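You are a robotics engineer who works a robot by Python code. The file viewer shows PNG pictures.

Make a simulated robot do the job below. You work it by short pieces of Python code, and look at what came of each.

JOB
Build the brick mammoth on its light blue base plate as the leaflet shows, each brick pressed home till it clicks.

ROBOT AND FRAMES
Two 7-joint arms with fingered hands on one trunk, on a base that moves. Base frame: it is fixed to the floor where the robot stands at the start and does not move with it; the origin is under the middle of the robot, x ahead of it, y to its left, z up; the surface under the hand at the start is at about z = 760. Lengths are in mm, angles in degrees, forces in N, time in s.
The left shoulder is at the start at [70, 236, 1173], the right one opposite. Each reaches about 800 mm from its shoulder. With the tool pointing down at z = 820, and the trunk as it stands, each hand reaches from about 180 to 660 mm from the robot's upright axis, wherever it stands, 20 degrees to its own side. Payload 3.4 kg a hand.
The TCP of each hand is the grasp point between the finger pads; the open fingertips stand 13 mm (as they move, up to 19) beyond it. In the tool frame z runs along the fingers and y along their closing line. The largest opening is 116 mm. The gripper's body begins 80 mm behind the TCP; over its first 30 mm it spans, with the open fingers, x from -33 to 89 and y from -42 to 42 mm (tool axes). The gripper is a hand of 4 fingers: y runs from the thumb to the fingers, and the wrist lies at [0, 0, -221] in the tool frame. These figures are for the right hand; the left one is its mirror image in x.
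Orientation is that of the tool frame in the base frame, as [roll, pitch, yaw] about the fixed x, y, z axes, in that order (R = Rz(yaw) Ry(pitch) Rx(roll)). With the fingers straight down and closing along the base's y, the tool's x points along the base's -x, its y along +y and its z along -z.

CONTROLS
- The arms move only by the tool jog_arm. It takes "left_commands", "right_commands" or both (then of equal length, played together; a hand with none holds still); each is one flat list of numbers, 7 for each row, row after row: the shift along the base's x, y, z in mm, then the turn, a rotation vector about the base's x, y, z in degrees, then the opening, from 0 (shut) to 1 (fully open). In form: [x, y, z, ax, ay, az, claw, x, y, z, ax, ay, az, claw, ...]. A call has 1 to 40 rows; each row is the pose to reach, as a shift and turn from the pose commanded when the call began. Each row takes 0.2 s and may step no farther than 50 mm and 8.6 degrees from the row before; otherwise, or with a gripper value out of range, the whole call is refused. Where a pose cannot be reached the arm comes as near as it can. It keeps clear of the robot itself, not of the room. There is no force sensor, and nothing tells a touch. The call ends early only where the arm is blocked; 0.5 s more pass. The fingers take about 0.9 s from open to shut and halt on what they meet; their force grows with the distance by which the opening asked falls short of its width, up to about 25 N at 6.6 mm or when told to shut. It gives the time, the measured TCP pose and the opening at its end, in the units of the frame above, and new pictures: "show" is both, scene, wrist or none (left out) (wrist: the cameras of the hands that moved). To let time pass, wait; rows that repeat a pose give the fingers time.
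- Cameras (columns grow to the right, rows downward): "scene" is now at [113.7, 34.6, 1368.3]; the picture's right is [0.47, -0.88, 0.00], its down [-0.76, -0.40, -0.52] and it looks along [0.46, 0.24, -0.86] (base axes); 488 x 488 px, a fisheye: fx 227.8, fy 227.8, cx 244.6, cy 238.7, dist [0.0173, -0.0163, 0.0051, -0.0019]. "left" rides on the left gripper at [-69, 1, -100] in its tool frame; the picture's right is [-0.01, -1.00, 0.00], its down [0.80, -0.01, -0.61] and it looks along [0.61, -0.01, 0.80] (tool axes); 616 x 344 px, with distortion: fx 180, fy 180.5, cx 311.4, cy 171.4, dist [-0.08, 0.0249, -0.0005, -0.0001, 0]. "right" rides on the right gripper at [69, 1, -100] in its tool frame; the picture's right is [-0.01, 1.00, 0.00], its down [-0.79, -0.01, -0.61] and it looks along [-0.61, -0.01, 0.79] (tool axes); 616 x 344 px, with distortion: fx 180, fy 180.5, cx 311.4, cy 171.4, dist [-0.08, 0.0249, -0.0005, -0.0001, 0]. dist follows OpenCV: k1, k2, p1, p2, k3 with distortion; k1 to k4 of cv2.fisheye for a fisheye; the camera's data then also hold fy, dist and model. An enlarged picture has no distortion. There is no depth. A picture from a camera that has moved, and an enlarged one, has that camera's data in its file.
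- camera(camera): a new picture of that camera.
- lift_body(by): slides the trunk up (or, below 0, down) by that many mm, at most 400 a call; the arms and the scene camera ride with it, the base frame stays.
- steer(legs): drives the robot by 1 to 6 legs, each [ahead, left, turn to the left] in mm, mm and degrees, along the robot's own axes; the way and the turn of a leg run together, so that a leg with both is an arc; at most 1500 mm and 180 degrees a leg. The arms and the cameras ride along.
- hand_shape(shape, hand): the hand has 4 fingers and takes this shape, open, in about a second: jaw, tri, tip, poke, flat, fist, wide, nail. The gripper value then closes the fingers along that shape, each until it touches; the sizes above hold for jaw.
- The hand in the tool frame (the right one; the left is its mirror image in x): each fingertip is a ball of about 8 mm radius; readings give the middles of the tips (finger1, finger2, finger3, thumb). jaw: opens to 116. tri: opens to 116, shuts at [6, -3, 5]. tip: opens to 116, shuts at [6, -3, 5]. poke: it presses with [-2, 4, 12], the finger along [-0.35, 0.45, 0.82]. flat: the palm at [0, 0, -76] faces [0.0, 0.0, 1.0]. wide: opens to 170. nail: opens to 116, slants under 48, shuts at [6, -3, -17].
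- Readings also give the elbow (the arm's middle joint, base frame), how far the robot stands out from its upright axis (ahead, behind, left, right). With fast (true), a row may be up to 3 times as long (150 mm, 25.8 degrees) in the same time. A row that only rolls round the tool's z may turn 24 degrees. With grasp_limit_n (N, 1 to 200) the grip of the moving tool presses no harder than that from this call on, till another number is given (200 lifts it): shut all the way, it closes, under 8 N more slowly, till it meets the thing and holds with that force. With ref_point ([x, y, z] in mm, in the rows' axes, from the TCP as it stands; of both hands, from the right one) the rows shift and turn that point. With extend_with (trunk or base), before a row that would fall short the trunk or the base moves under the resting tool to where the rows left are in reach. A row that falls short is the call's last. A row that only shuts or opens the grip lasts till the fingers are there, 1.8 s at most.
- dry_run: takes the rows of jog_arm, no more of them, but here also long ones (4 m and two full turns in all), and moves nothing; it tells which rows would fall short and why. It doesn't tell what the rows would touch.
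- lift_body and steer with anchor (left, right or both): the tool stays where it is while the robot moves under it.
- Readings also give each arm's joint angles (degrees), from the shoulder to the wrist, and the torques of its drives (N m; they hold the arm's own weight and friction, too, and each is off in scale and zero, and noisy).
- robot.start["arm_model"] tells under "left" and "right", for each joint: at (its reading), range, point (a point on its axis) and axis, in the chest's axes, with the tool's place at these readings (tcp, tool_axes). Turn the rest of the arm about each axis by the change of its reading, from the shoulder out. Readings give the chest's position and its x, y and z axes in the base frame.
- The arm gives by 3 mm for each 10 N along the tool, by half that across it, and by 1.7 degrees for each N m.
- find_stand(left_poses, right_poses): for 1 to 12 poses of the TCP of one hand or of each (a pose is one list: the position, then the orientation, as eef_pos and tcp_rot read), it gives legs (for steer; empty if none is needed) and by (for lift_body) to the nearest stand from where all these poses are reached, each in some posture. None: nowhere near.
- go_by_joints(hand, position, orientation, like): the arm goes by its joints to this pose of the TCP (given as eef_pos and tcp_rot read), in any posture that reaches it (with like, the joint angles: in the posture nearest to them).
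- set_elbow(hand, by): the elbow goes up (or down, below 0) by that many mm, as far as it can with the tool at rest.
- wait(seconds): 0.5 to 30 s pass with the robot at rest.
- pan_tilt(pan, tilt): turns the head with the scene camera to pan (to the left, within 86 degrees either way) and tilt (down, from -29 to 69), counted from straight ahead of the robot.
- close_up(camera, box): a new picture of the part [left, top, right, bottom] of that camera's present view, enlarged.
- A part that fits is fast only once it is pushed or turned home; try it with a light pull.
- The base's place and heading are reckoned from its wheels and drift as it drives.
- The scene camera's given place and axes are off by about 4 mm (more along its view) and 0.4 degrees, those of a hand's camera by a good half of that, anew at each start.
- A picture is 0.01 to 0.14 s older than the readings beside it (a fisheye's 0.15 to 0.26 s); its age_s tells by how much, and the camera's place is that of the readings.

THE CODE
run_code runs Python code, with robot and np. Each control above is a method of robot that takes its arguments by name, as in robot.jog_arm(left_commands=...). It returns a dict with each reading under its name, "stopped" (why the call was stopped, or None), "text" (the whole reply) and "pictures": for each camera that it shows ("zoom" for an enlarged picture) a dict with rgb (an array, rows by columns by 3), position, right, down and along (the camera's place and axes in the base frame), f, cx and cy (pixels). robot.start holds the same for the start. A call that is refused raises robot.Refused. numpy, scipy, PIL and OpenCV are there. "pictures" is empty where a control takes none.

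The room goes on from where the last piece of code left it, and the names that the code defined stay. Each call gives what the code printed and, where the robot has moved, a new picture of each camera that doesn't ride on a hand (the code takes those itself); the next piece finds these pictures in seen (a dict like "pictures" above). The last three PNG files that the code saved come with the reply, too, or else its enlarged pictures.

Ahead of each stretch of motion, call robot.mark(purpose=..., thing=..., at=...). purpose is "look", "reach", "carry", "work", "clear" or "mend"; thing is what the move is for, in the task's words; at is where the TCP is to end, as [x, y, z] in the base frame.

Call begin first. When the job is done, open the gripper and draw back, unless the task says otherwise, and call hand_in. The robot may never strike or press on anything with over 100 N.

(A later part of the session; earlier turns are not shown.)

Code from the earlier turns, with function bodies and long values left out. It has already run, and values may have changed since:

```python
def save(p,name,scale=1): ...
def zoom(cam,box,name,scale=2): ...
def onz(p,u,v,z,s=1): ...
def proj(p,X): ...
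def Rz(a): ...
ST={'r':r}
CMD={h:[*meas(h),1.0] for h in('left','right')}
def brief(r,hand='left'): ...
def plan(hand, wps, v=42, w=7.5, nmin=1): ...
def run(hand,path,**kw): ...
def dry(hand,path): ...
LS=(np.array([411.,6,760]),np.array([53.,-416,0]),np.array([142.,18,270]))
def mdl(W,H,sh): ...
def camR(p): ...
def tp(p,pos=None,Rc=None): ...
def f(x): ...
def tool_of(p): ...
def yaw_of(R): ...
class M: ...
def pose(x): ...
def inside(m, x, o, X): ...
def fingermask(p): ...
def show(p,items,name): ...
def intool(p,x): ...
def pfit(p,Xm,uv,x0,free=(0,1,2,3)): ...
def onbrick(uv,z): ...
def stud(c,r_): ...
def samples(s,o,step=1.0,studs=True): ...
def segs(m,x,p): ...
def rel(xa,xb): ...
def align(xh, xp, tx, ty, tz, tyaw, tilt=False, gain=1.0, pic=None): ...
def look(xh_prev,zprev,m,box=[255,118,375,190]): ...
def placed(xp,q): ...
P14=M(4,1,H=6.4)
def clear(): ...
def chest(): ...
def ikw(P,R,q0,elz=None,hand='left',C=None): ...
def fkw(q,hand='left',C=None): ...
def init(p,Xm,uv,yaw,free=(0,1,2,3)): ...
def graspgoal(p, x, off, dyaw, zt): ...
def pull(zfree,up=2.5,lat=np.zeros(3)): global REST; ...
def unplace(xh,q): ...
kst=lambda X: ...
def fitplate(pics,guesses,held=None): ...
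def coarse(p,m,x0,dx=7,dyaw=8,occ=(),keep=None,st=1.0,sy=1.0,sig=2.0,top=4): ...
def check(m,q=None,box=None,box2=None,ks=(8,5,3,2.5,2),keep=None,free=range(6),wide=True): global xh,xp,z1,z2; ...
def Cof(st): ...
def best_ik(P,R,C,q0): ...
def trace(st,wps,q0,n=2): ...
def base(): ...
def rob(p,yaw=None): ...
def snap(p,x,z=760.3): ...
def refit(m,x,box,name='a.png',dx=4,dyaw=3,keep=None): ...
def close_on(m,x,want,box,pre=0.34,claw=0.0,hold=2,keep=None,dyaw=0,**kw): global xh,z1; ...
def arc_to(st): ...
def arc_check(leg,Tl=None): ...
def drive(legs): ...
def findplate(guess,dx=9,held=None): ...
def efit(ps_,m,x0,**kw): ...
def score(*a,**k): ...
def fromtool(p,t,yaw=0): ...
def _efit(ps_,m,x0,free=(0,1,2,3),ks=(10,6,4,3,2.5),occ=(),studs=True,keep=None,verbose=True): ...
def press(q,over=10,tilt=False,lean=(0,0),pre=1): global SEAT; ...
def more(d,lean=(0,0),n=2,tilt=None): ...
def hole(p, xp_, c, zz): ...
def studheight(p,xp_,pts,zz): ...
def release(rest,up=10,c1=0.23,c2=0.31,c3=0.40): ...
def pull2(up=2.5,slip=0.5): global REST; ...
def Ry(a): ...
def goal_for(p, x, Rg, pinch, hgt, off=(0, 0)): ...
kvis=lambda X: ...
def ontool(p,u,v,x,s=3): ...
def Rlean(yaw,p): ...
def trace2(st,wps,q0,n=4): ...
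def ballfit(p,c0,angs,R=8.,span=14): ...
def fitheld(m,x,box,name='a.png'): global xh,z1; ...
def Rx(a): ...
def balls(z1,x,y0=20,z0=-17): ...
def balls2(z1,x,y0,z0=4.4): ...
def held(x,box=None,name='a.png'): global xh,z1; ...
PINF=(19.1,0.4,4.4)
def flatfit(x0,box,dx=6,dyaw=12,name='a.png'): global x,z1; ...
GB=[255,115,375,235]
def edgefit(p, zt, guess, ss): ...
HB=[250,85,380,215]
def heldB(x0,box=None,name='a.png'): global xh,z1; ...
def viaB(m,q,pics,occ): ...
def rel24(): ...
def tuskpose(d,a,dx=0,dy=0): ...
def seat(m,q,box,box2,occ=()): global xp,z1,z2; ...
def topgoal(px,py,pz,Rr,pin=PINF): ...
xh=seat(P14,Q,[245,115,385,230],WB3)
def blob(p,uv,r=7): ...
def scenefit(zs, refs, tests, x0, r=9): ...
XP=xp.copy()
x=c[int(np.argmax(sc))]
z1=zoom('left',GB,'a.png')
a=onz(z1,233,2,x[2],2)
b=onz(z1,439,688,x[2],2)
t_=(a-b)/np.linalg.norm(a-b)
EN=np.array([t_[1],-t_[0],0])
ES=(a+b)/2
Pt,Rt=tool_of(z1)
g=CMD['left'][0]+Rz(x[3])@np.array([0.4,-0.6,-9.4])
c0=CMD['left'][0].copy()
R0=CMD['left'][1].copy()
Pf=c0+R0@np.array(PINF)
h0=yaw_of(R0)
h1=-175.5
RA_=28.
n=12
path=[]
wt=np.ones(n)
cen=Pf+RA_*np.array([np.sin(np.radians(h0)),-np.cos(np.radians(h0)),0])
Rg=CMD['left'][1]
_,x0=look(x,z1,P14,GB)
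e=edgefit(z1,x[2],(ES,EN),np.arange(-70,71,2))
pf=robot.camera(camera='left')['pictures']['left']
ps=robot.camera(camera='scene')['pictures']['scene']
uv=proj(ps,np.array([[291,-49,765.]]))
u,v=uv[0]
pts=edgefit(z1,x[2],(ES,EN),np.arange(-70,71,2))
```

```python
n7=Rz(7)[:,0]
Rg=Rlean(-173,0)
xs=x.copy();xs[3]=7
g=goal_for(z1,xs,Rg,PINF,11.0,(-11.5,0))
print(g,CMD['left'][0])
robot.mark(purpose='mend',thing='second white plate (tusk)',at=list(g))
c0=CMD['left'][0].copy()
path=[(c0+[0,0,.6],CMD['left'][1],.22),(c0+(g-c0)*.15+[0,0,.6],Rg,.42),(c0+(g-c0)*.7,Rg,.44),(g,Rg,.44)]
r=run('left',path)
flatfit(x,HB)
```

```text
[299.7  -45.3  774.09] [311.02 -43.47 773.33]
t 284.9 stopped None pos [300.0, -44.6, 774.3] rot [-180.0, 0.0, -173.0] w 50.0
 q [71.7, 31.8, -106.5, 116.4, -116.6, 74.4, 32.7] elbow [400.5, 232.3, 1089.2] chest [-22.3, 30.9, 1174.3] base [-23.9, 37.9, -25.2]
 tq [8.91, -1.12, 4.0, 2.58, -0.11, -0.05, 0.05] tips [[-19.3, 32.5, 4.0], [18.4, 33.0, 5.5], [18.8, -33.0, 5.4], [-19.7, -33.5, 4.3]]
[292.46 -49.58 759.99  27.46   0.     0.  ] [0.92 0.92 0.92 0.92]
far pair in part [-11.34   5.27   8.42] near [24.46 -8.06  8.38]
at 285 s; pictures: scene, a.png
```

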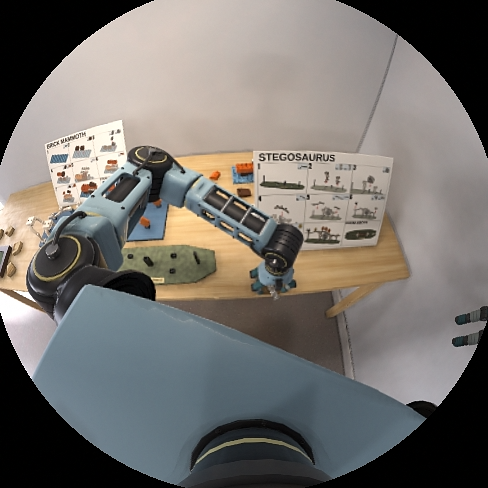

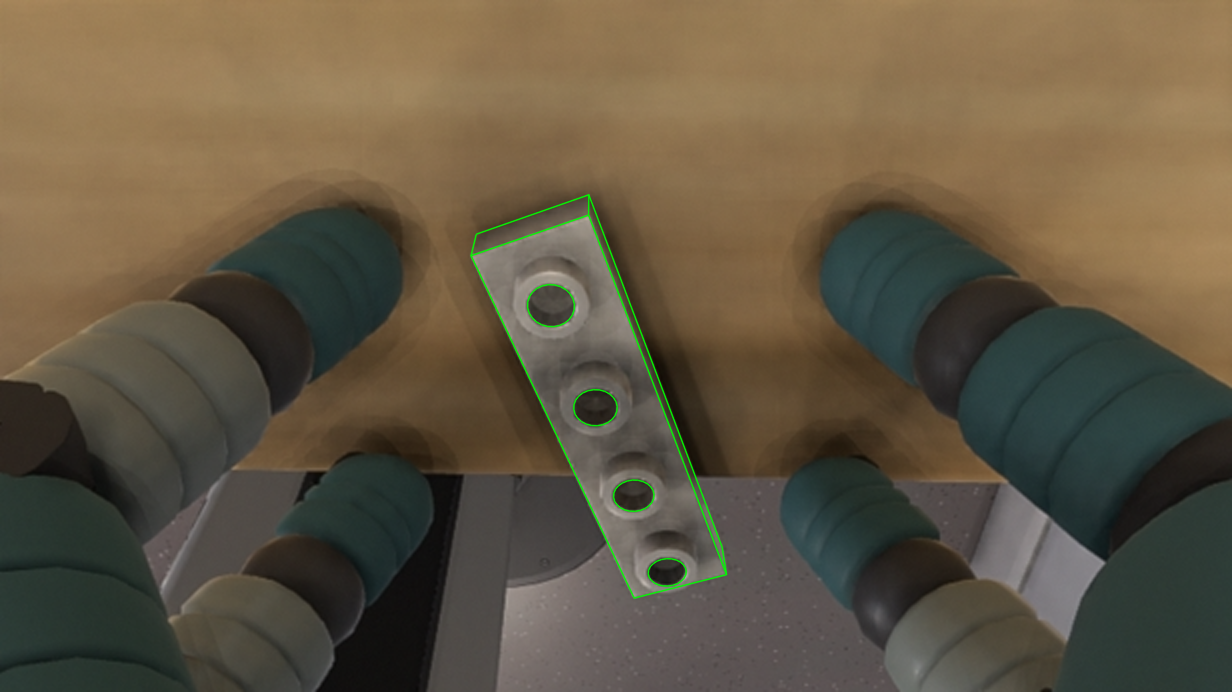

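```python
robot.mark(purpose='work',thing='second white plate (tusk)',at=list(g))
r=run('left',[(g,Rg,c) for c in (.34,.26,.19,.14,.11,.11)],grasp_limit_n=2)
xs=x.copy();xs[3]=9
flatfit(xs,HB)
pts=edgefit(z1,x[2],(ES,EN),np.arange(-70,71,2));print(pts.T)
```

```text
t 288.5 stopped None pos [300.0, -44.5, 774.4] rot [-180.0, -0.1, -173.0] w 15.1
 q [71.7, 31.8, -106.5, 116.4, -116.5, 74.4, 32.7] elbow [400.5, 232.3, 1089.2] chest [-22.2, 31.0, 1174.3] base [-23.9, 37.9, -25.2]
 tq [9.51, -0.38, 3.76, 2.51, -0.08, -0.09, 0.02] tips [[-18.8, 14.1, 4.4], [18.8, 14.6, 4.0], [19.3, -14.2, 3.4], [-17.5, -14.4, 3.8]]
[292.19 -48.74 760.08   7.55   0.     0.  ] [0.86 0.86 0.86 0.86]
far pair in part [-12.27   0.23   8.49] near [25.93 -0.12  8.42]
[[-42.   -40.   -38.   -36.   -34.   -32.   -30.   -28.   -26.    -4.    24.    26.    28.    30.    32.    34.    36.  ]
 [  0.3   -0.1   -0.2    0.15  -0.15   0.05  -0.05   0.35   0.3   -0.3   -1.    -1.3   -1.1   -1.4   -1.2   -1.25  -1.3 ]]
at 289 s; pictures: scene, a.png
```

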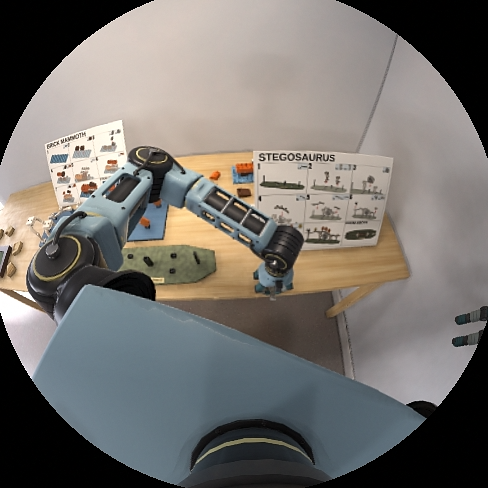

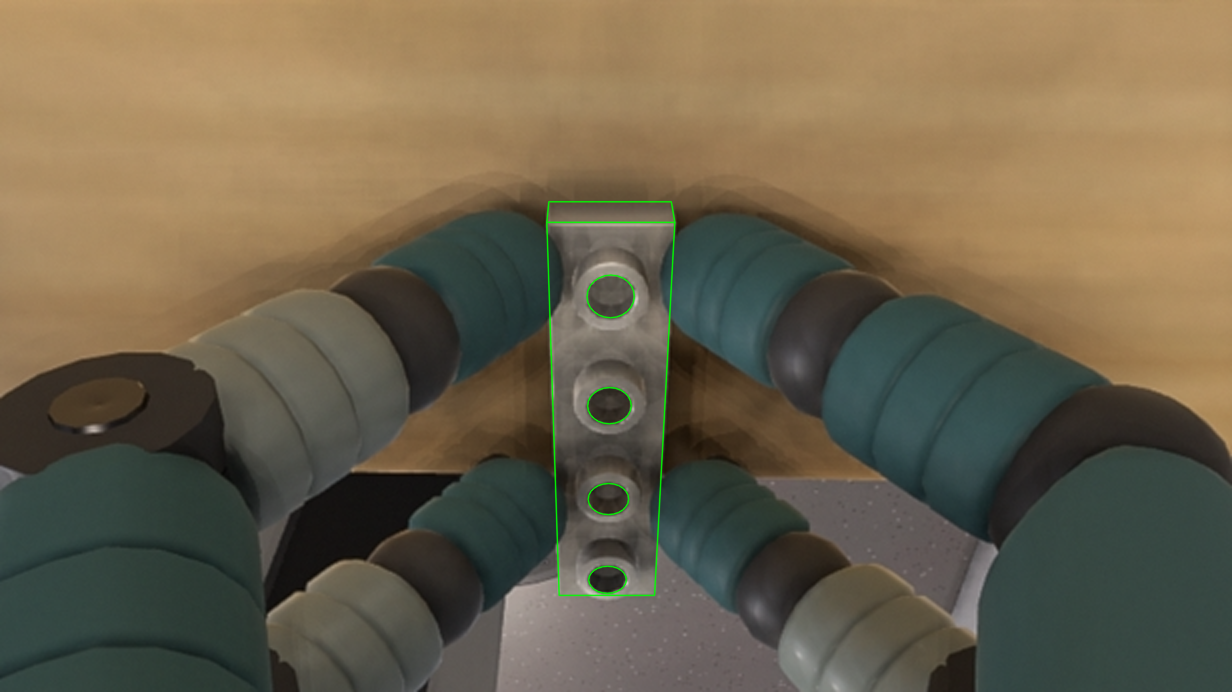

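```python
g2=g-n7*8.3
robot.mark(purpose='work',thing='second white plate (tusk)',at=list(g2))
r=run('left',[(g-n7*d,Rg,.11) for d in (2,5,7.3,8.3)])
xs=x.copy();xs[:3]-=n7*8
flatfit(xs,HB)
pts=edgefit(z1,x[2],(ES,EN),np.arange(-70,71,2));print(pts.T)
co=np.polyfit(pts[:,0],pts[:,1],1);print('inside',(x[:3]-ES)@EN-co[1])
```

```text
t 289.7 stopped None pos [292.9, -47.0, 775.3] rot [-180.0, -0.1, -173.0] w 13.0
 q [71.4, 31.0, -106.5, 116.9, -116.9, 75.0, 34.1] elbow [399.5, 224.5, 1087.2] chest [-22.2, 31.0, 1174.3] base [-23.9, 37.9, -25.2]
 tq [8.95, -1.31, 3.67, 2.87, -0.07, -0.12, 0.03] tips [[-18.3, 13.1, 4.0], [19.1, 13.3, 3.5], [19.0, -13.1, 3.9], [-18.1, -13.3, 4.0]]
[284.69 -50.42 760.88   7.13   0.     0.  ] [0.84 0.84 0.84 0.84]
far pair in part [-12.72   0.22   9.32] near [25.48  0.12  9.2 ]
[[-32.   -30.   -28.   -26.   -24.   -22.   -20.   -18.   -16.   -14.   -12.     6.     8.    10.    12.    14.    16.    18.    20.    22.    24.    26.  ]
 [ -1.05  -0.75  -0.8   -1.05  -1.1   -0.95  -1.    -1.05  -1.1   -0.75  -0.8   -1.25  -0.95  -1.    -1.75  -2.2   -2.45  -2.3   -2.35  -2.25  -2.3   -2.1 ]]
inside 5.615633314151584
at 290 s; pictures: scene, a.png
```

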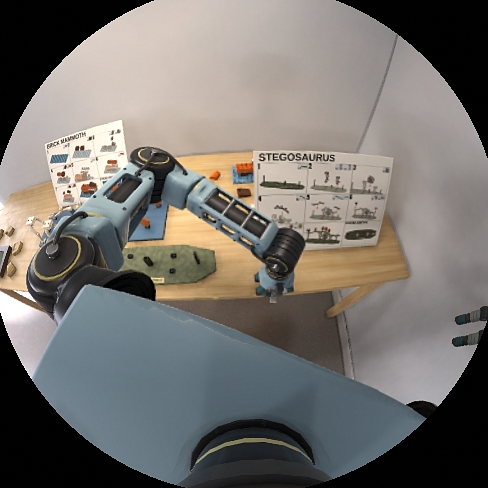

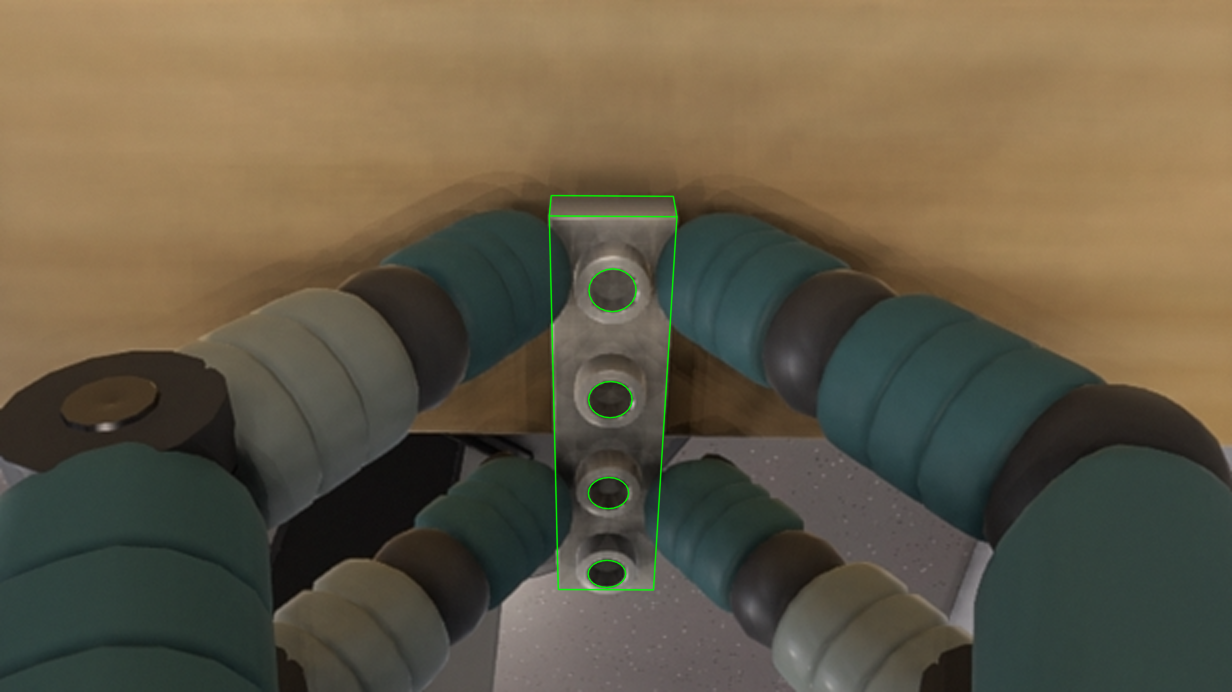

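```python
g3=g2-n7*1.6
Rl=Rlean(-173,-20.5)
PF=np.array(PINF)
piv=g3+Rg@PF
robot.mark(purpose='reach',thing='second white plate (tusk)',at=list(piv-Rl@PF))
path=[(g3,Rg,.11),(g3,Rg,.11),(g3+[0,0,.3],Rg,.2),(g3+[0,0,.5],Rg,.25)]
for a in (-5,-12,-18,-20.5):
    Rr=Rlean(-173,a);path.append((piv+[0,0,.5]-Rr@PF,Rr,.25))
r=run('left',path)
xs=x.copy();xs[:3]-=n7*1.6
flatfit(xs,HB)
pts=edgefit(z1,x[2],(ES,EN),np.arange(-70,71,2));print(pts.T)
co=np.polyfit(pts[:,0],pts[:,1],1);print('inside',(x[:3]-ES)@EN-co[1])
```

```text
t 293.2 stopped None pos [288.0, -48.2, 782.3] rot [179.9, 20.5, -172.9] w 30.4
 q [72.0, 19.1, -113.2, 120.4, -133.2, 91.3, 52.7] elbow [393.6, 168.9, 1083.1] chest [-23.7, 31.1, 1174.1] base [-23.9, 37.9, -25.2]
 tq [8.85, -1.13, 3.49, 2.82, -0.32, 0.12, -0.02] tips [[-18.8, 22.1, 4.3], [19.4, 22.3, 4.0], [19.2, -21.6, 3.9], [-17.7, -21.7, 3.5]]
[282.45 -50.8  759.65   7.15   0.     0.  ] [1. 1. 1. 1.]
far pair in part [-12.11  -0.05   9.17] near [23.67 -0.13 22.56]
[[-44.   -42.   -40.   -38.   -36.   -34.   -32.   -30.   -26.   -24.   -18.   -16.   -14.   -12.     6.     8.    10.    12.    14.    16.    18.    20.
   22.    24.    26.    28.    30.    32.    34.    36.    38.  ]
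 [ -1.65  -1.7   -1.75  -1.8   -1.85  -1.6   -1.65  -1.7   -1.95  -1.85  -3.75  -2.5   -2.55  -2.    -2.45  -2.3   -2.35  -2.4   -2.15  -2.2   -2.25  -2.3
   -2.35  -2.55  -2.3   -2.5   -2.7   -2.25  -2.3   -2.35  -2.6 ]]
inside 4.064062880635777
at 293 s; pictures: scene, a.png
```

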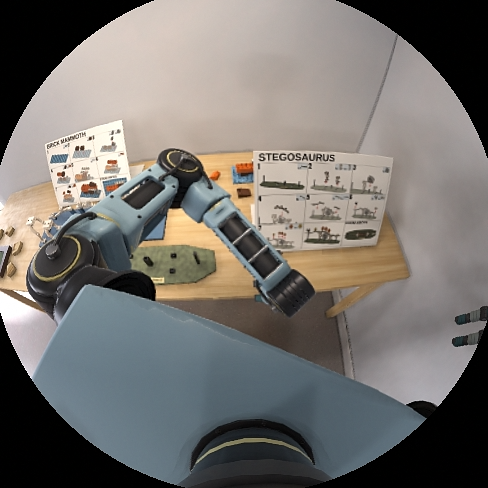

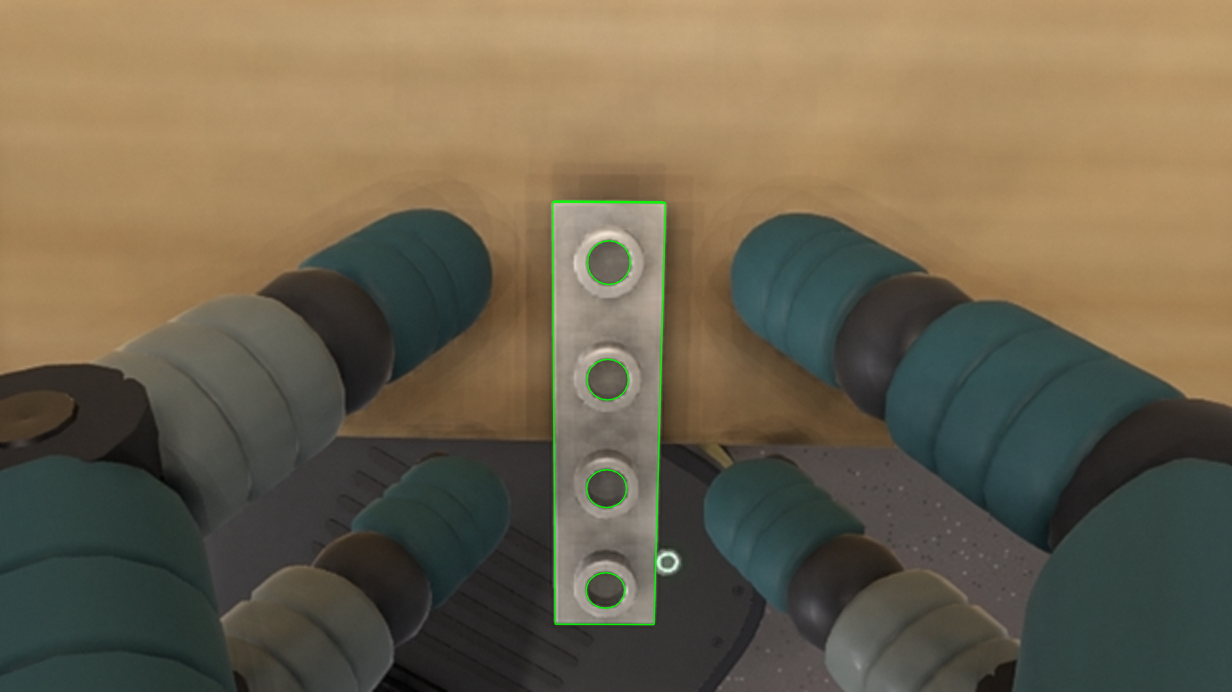

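```python
g4=goal_for(z1,x,Rl,PINF,3.0,(-12.1,0));print(g4-CMD['left'][0])
robot.mark(purpose='reach',thing='second white plate (tusk)',at=list(g4))
r=run('left',plan('left',[(g4,Rl,.25)],nmin=2))
flatfit(x,HB)
```

```text
[ 0.01  0.04 -6.17]
t 294.2 stopped None pos [287.5, -46.3, 777.6] rot [-179.9, 20.4, -172.8] w 29.8
 q [71.6, 19.1, -113.7, 120.1, -133.8, 90.8, 52.8] elbow [393.6, 171.2, 1079.4] chest [-22.7, 32.0, 1173.3] base [-23.9, 37.9, -25.2]
 tq [7.37, -1.38, 1.96, 1.42, 0.13, -0.22, -0.05] tips [[-18.8, 22.1, 4.3], [19.4, 22.3, 4.0], [19.2, -21.6, 3.9], [-17.7, -21.7, 3.5]]
[282.21 -51.1  761.51   7.19   0.     0.  ] [0.99 0.99 0.99 0.99]
far pair in part [-12.85   1.25   4.94] near [22.96  1.17 18.23]
at 294 s; pictures: scene, a.png
```

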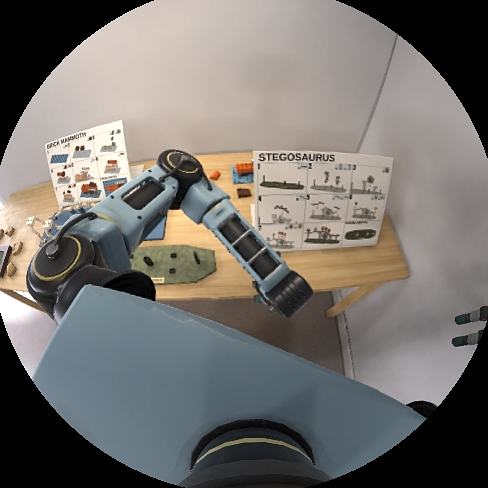

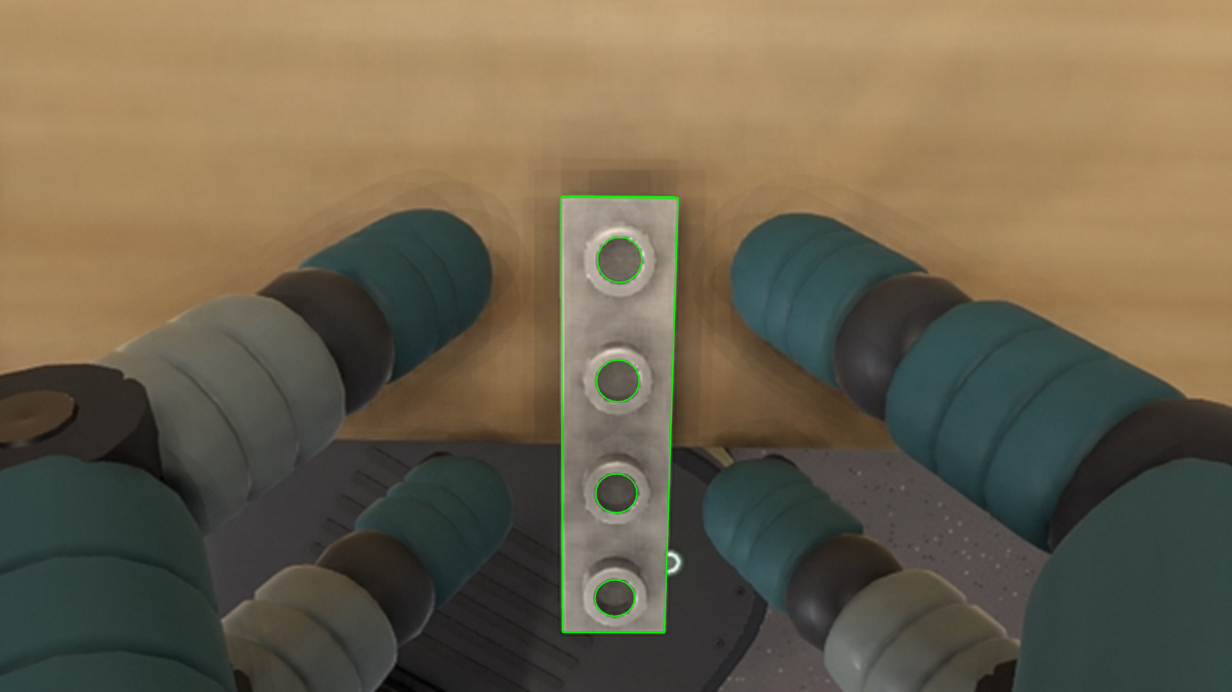

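```python
g5=goal_for(z1,x,Rl,PINF,3.0,(-12.3,0));print(g5-CMD['left'][0])
r=run('left',[(g5,Rl,.25)])
flatfit(x,HB)
```

```text
[ 0.68 -1.19 -1.9 ]
t 295.0 stopped None pos [287.1, -48.4, 776.8] rot [-180.0, 20.3, -172.8] w 29.5
 q [71.5, 19.0, -113.5, 119.6, -133.5, 90.7, 52.4] elbow [393.1, 170.3, 1082.3] chest [-24.6, 32.2, 1174.3] base [-23.9, 37.9, -25.2]
 tq [6.68, 0.18, 0.68, 0.74, 0.11, -0.53, -0.08] tips [[-18.8, 22.1, 4.3], [19.1, 22.9, 4.4], [19.3, -19.7, 4.5], [-17.7, -21.7, 3.5]]
[283.31 -50.12 761.24   7.18   0.     0.  ] [1. 1. 1. 1.]
far pair in part [-12.88  -0.12   4.98] near [22.95 -0.21 18.22]
at 295 s; pictures: scene, a.png
```

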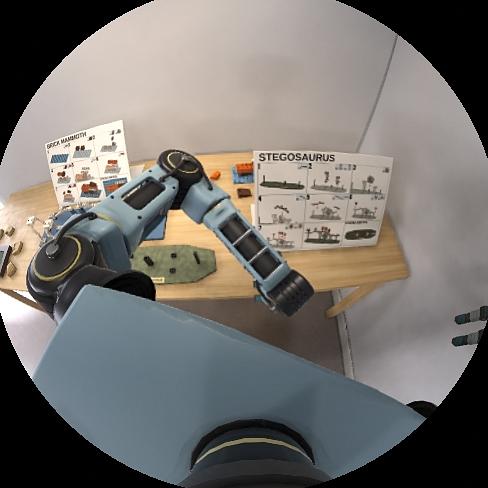

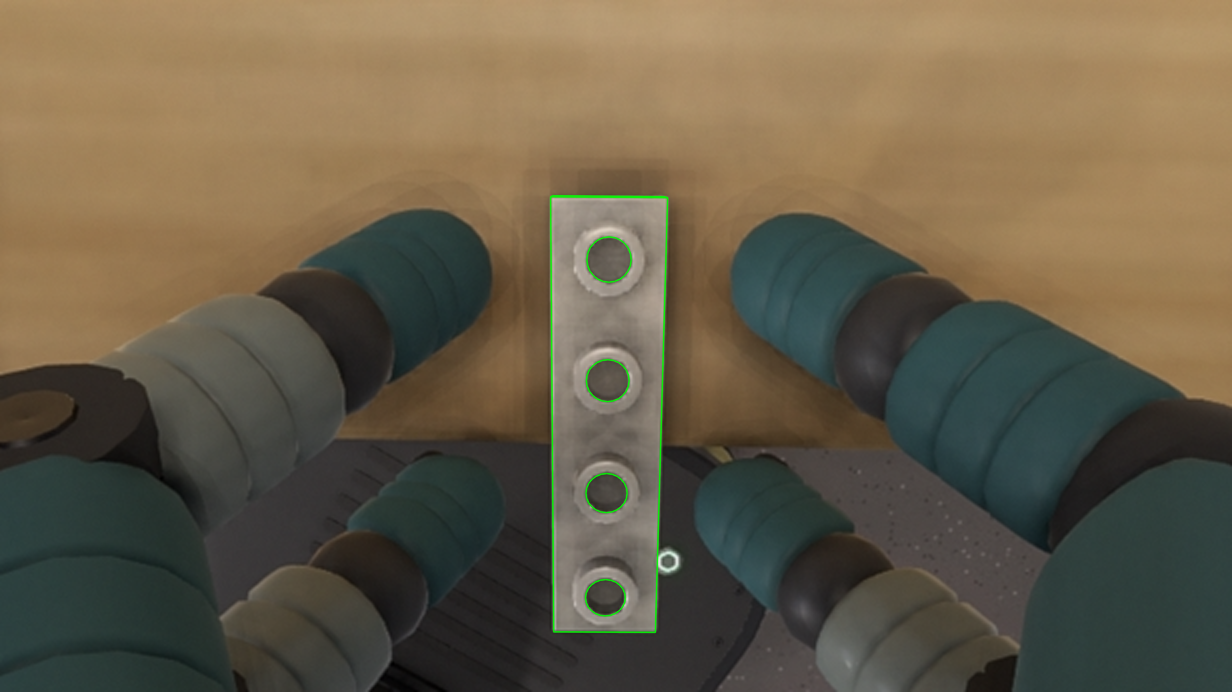

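```python
g6=g5+[0,0,1.7]-n7*1.3
robot.mark(purpose='reach',thing='second white plate (tusk)',at=list(g6))
r=run('left',[(g5+[0,0,3.8]-n7*1.0,Rl,.25),(g6,Rl,.25)])
flatfit(x,HB)
```

```text
t 296.0 stopped None pos [285.7, -48.0, 777.2] rot [-179.8, 20.2, -172.6] w 30.2
 q [71.5, 19.0, -113.6, 119.9, -133.8, 90.6, 52.7] elbow [392.7, 169.7, 1080.2] chest [-23.5, 31.6, 1174.7] base [-23.9, 37.9, -25.2]
 tq [6.66, -1.29, 1.91, 1.69, -0.14, -0.42, -0.03] tips [[-18.8, 22.1, 4.3], [18.9, 24.0, 5.1], [19.2, -20.1, 3.3], [-17.7, -21.7, 3.5]]
[282.42 -51.18 760.9    7.05   0.     0.  ] [1. 1. 1. 1.]
far pair in part [-13.28   0.22   4.37] near [22.57  0.23 17.57]
at 296 s; pictures: scene, a.png
```

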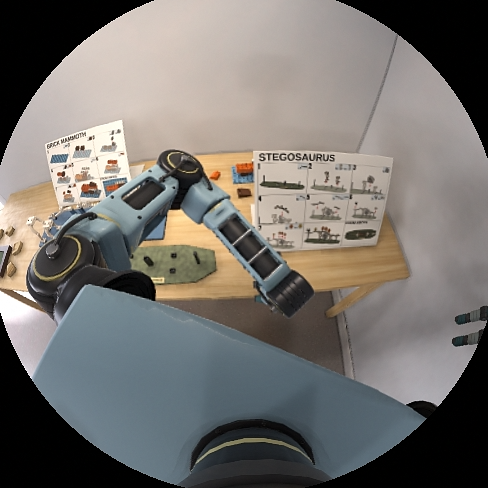

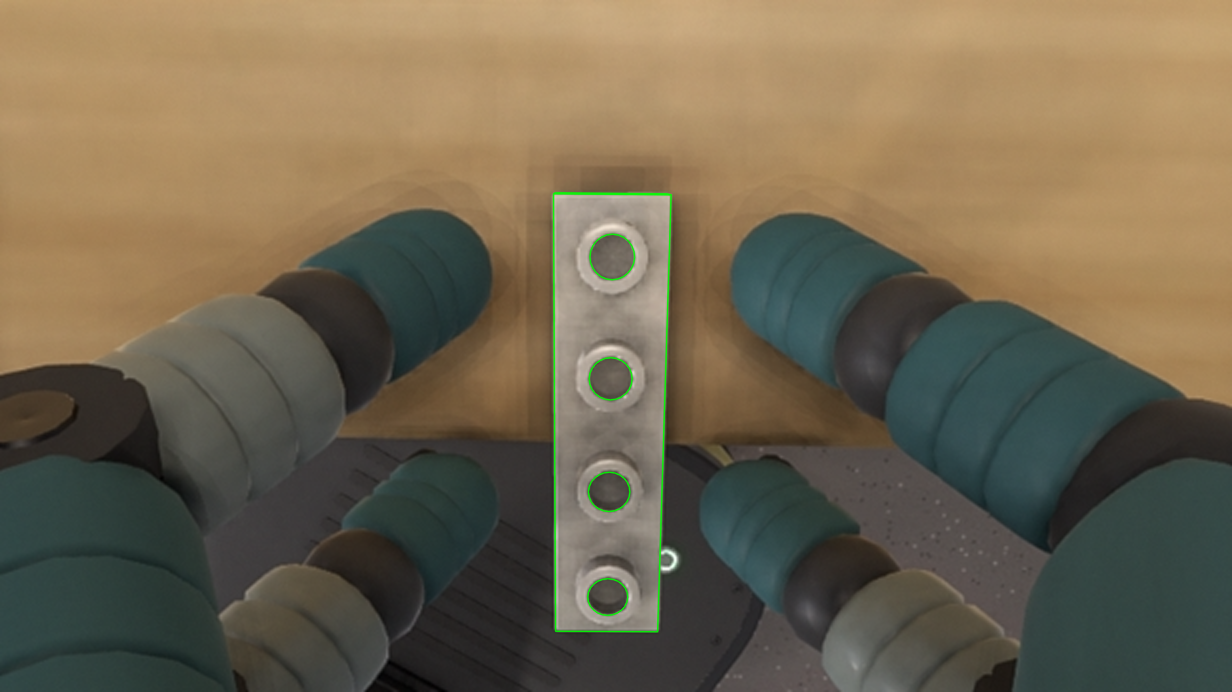

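```python
zz=zoom('left',[280,165,340,205],'b.png')
ps=robot.camera(camera='scene')['pictures']['scene']
uv=proj(ps,np.array([[280,-49,765.]]));print(uv)
u,v=uv[0];zs=zoom('scene',[int(u-30),int(v-30),int(u+30),int(v+30)],'c.png')
print(CMD['left'][0])
```

```text
[[270.87 294.44]]
[286.54 -48.15 774.63]
at 296 s; pictures: b.png, c.png
```

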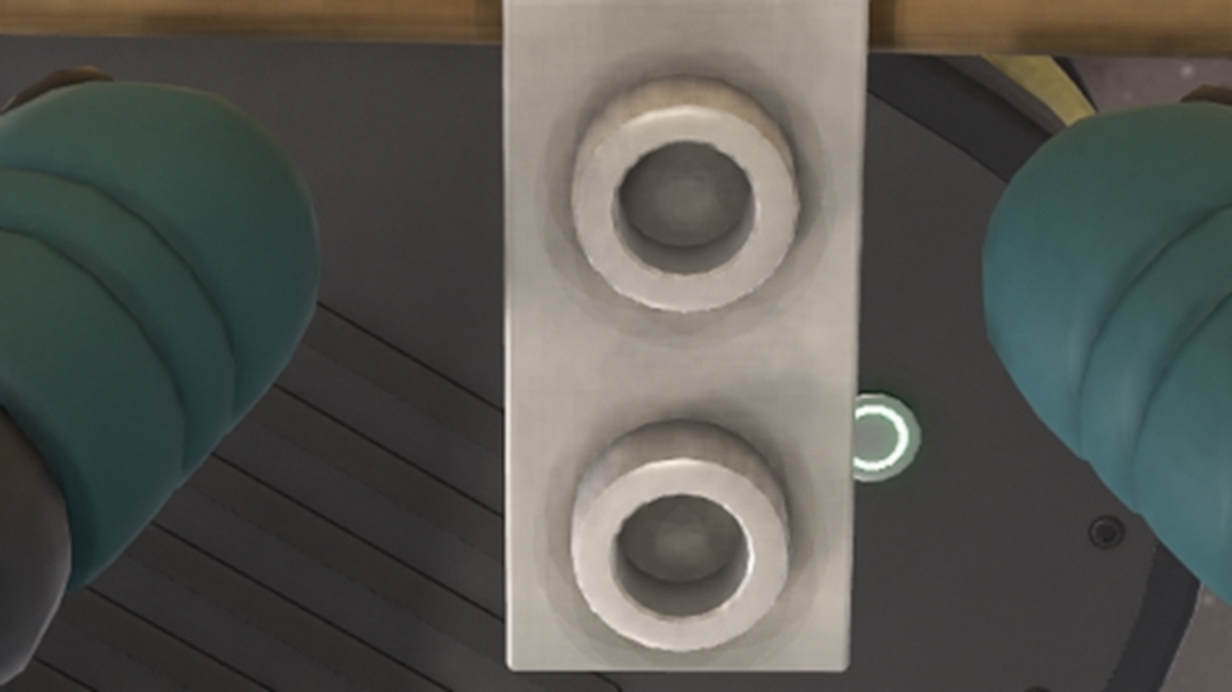

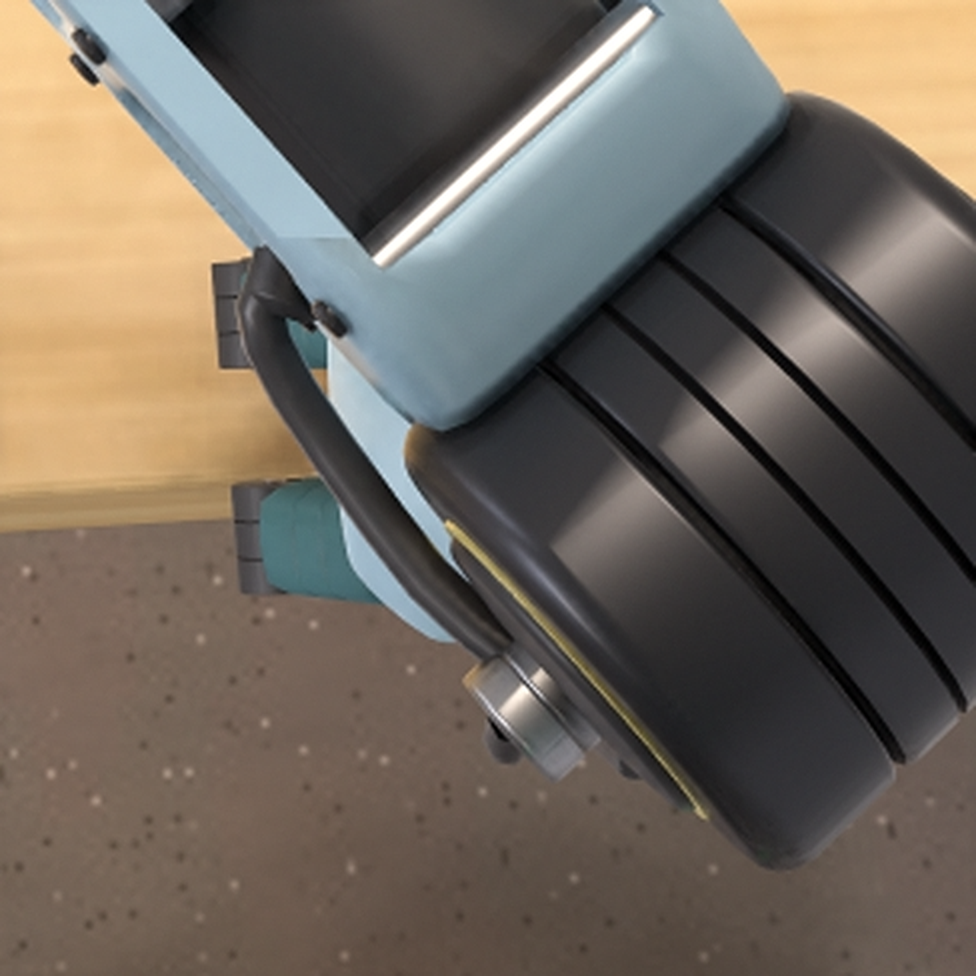

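```python
g7=g6-n7*1.2+[0,0,.2]
r=run('left',[(g7,Rl,.25)])
flatfit(x,HB)
```

```text
t 296.9 stopped None pos [285.3, -49.4, 774.6] rot [179.9, 20.3, -173.0] w 30.3
 q [71.2, 18.7, -113.8, 119.5, -133.8, 90.8, 52.8] elbow [392.0, 170.3, 1076.0] chest [-22.5, 32.0, 1174.3] base [-23.9, 37.9, -25.2]
 tq [8.98, -1.34, 3.71, 2.15, -0.38, 0.37, 0.04] tips [[-18.8, 22.1, 4.3], [19.0, 22.0, 5.1], [18.3, -26.5, 6.1], [-17.7, -21.7, 3.5]]
[282.98 -50.07 760.9    7.14   0.     0.  ] [1. 1. 1. 1.]
far pair in part [-14.3    0.46   2.2 ] near [21.52  0.32 15.45]
at 297 s; pictures: scene, a.png
```

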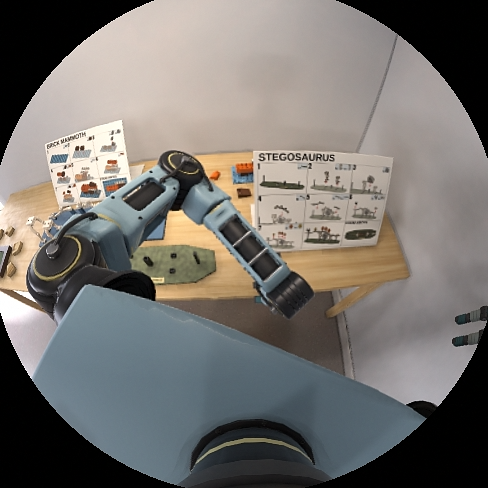

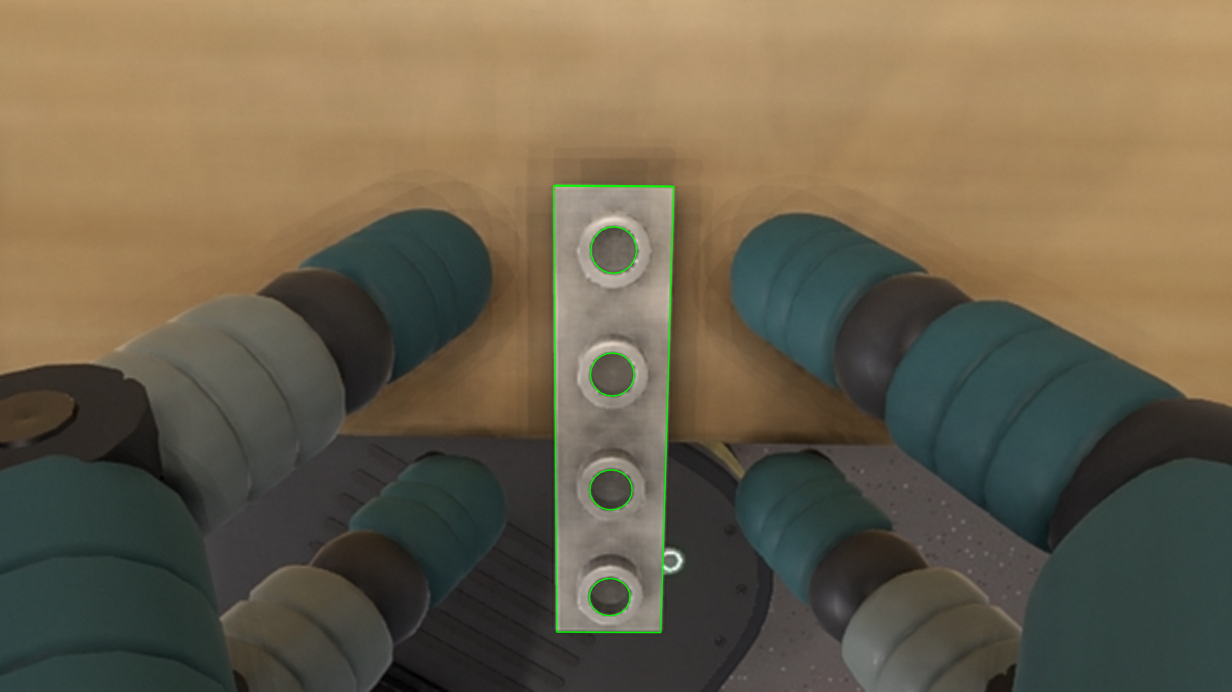

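```python
g8=g7+[0,0,.7]-n7*.3
r=run('left',[(g8,Rl,.19),(g8,Rl,.18)],grasp_limit_n=8)
flatfit(x,HB)
```

```text
t 298.2 stopped None pos [285.8, -47.7, 776.3] rot [179.9, 20.3, -172.9] w 21.6
 q [71.2, 18.6, -113.7, 119.6, -133.8, 91.0, 53.0] elbow [392.8, 167.6, 1076.2] chest [-22.3, 31.9, 1174.4] base [-23.9, 37.9, -25.2]
 tq [8.82, -1.56, 3.7, 2.36, -0.25, 0.15, -0.02] tips [[-19.6, 18.1, 4.5], [18.8, 19.2, 5.1], [18.6, -19.0, 5.7], [-18.2, -18.9, 3.9]]
[281.67 -51.52 760.2    7.21   0.     0.  ] [1. 1. 1. 1.]
far pair in part [-14.13   0.41   2.62] near [21.7   0.33 15.85]
at 298 s; pictures: scene, a.png
```

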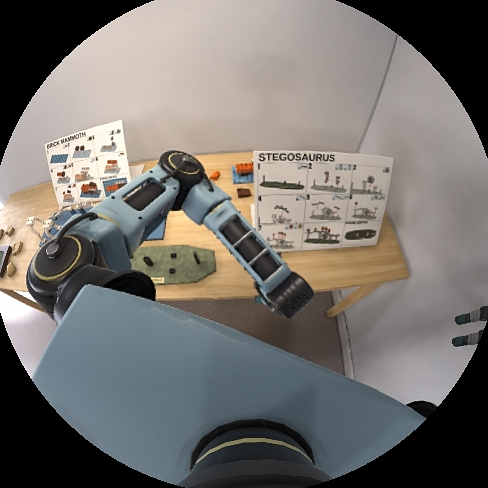

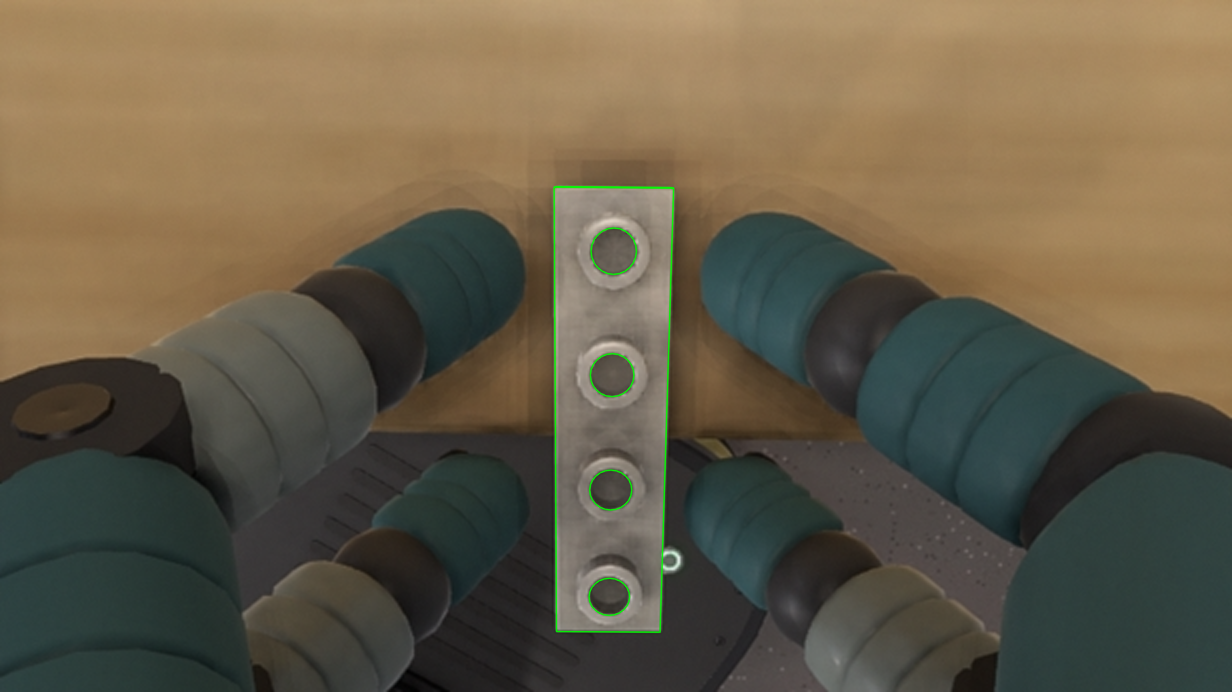

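```python
r=run('left',[(g8,Rl,c) for c in (.15,0,0,0,0)],grasp_limit_n=8)
heldB(x)
```

```text
t 304.4 stopped None pos [285.8, -47.7, 776.2] rot [179.9, 20.3, -172.9] w 15.7
 q [71.2, 18.6, -113.7, 119.6, -133.8, 90.9, 53.0] elbow [392.8, 167.6, 1076.2] chest [-22.3, 31.9, 1174.4] base [-23.9, 37.9, -25.2]
 tq [8.58, -1.33, 3.89, 2.68, -0.21, 0.18, 0.01] tips [[-19.0, 5.2, -0.3], [18.5, 13.4, 3.1], [19.4, -13.5, 4.0], [-18.8, -9.7, 1.8]]
part [281.32 -51.5  760.3    7.03  -0.72   0.48] [1. 1. 1. 1. 1. 1.]
 in tool [ 7.   -0.04 11.44] rel yaw/tilt [-179.77  -20.74    0.85]
 far pair in part [-13.81   0.39   2.3 ] near [21.91  0.25 15.83]
at 305 s; pictures: scene, a.png
```

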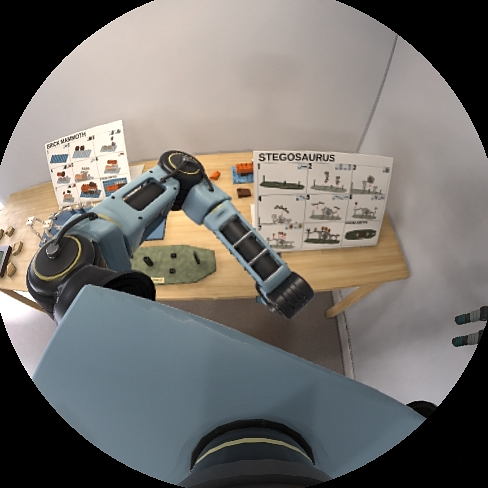

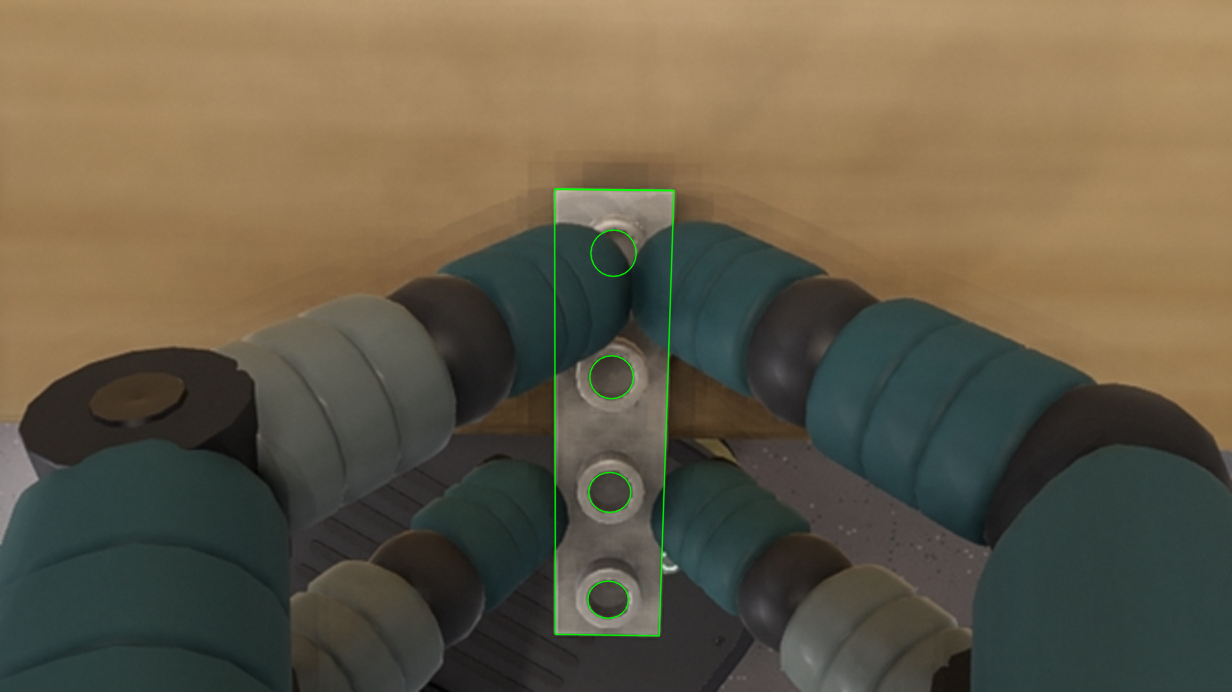

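```python
g9=g8+[0,0,3.2]
robot.mark(purpose='carry',thing='second white plate (tusk)',at=list(g9))
r=run('left',[(g8+[0,0,1.6],Rl,0.),(g9,Rl,0.)])
xs=xh.copy();xs[2]+=3
heldB(xs)
```

```text
t 305.5 stopped None pos [285.4, -49.3, 778.7] rot [179.9, 20.3, -172.9] w 15.7
 q [71.5, 18.7, -113.4, 120.0, -133.4, 91.2, 52.9] elbow [394.3, 169.0, 1079.6] chest [-22.3, 31.9, 1174.4] base [-23.9, 37.9, -25.2]
 tq [9.44, -0.78, 4.01, 2.5, -0.22, 0.26, -0.05] tips [[-19.0, 5.2, -0.3], [18.5, 13.4, 3.1], [19.4, -13.5, 4.0], [-18.8, -9.7, 1.8]]
part [281.77 -51.15 763.74   6.9   -0.16   0.97] [1. 1. 1. 1. 1. 1.]
 in tool [ 7.03  0.05 11.44] rel yaw/tilt [179.99 -21.33   0.3 ]
 far pair in part [-13.81   0.31   2.17] near [21.78  0.31 16.07]
at 306 s; pictures: scene, a.png
```

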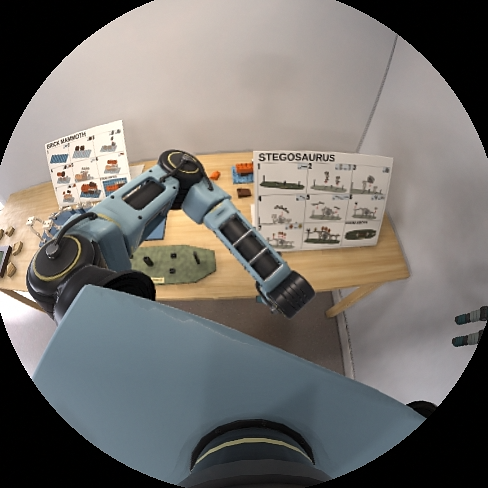

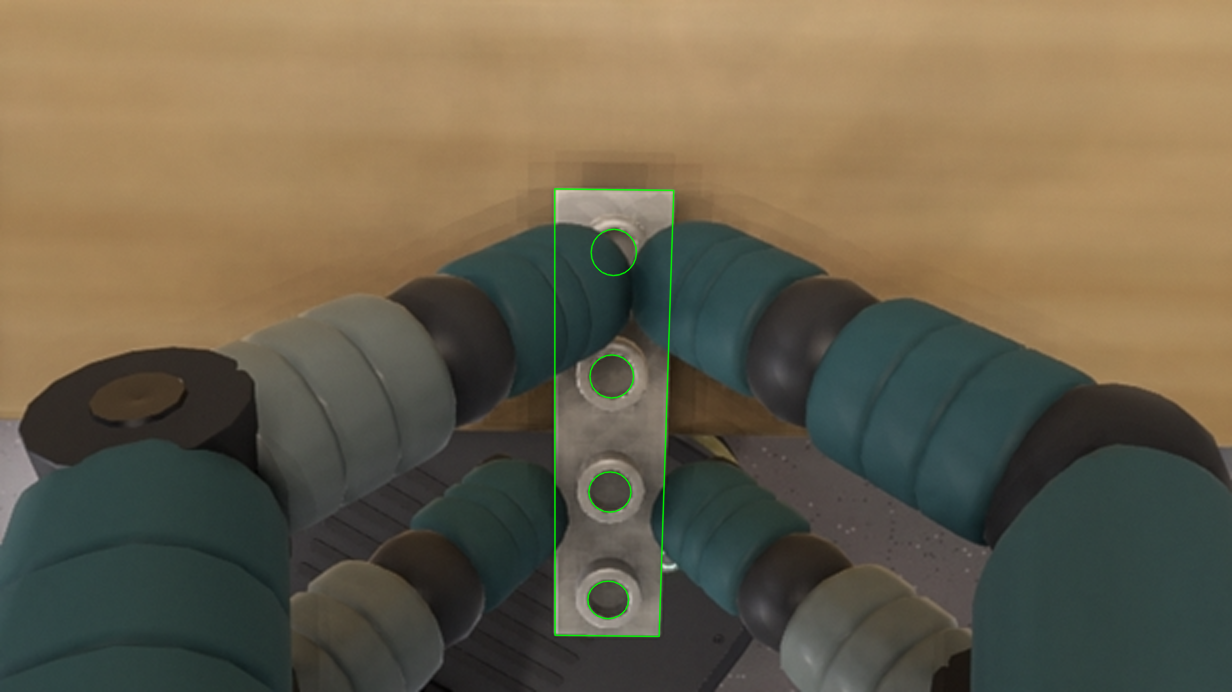

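```python
q0=ST['r']['left_joint angles']
b=base();Pt_,Rt_=rob((400,240,930),-100);print(Pt_,yaw_of(Rt_))
qq=trace2(tuple(b),[(285.4,-49.3,779,-173,-20.5),(315,-38,800,-170,-20.5),(365,20,865,-150,-20.5),(Pt_[0],Pt_[1],930,-125.2,-20.5)],q0)
tp=placed(XP,(32,-24,44.8,180));print(tp)
for st in [(212,70,-25),(200,80,-25),(190,90,-25)]:
    Pw=np.array([st[0],st[1],0])+Rz(st[2])@np.array([400,240,930.])
    trace2(st,[(Pw[0],Pw[1],930,-125,-20.5),(725,10,860,-88,-20.5),(733,-8,820,-81,-20.5),(733,-6,803,-81,-14.5),(733,22,815,-81,-7)],qq)
print(LS)
```

```text
[440.22  84.75 930.  ] -125.2
Traceback (most recent call last):
  File "code206", line 3, in <module>
    qq=trace2(tuple(b),[(285.4,-49.3,779,-173,-20.5),(315,-38,800,-170,-20.5),(365,20,865,-150,-20.5),(Pt_[0],Pt_[1],930,-125.2,-20.5)],q0)
  File "code118", line 5, in trace2
    C=Cof(st);q=np.array(q0,float);print(st,'S',C[0]+C[1]@[67.4,234,0])
  File "code60", line 3, in Cof
    def Cof(st): return np.array([st[0]+3,st[1]-1,st[3]],float),Rz(st[2])
                                                  ~~^^^
IndexError: tuple index out of range
at 306 s; pictures: none, as the robot has not moved
```

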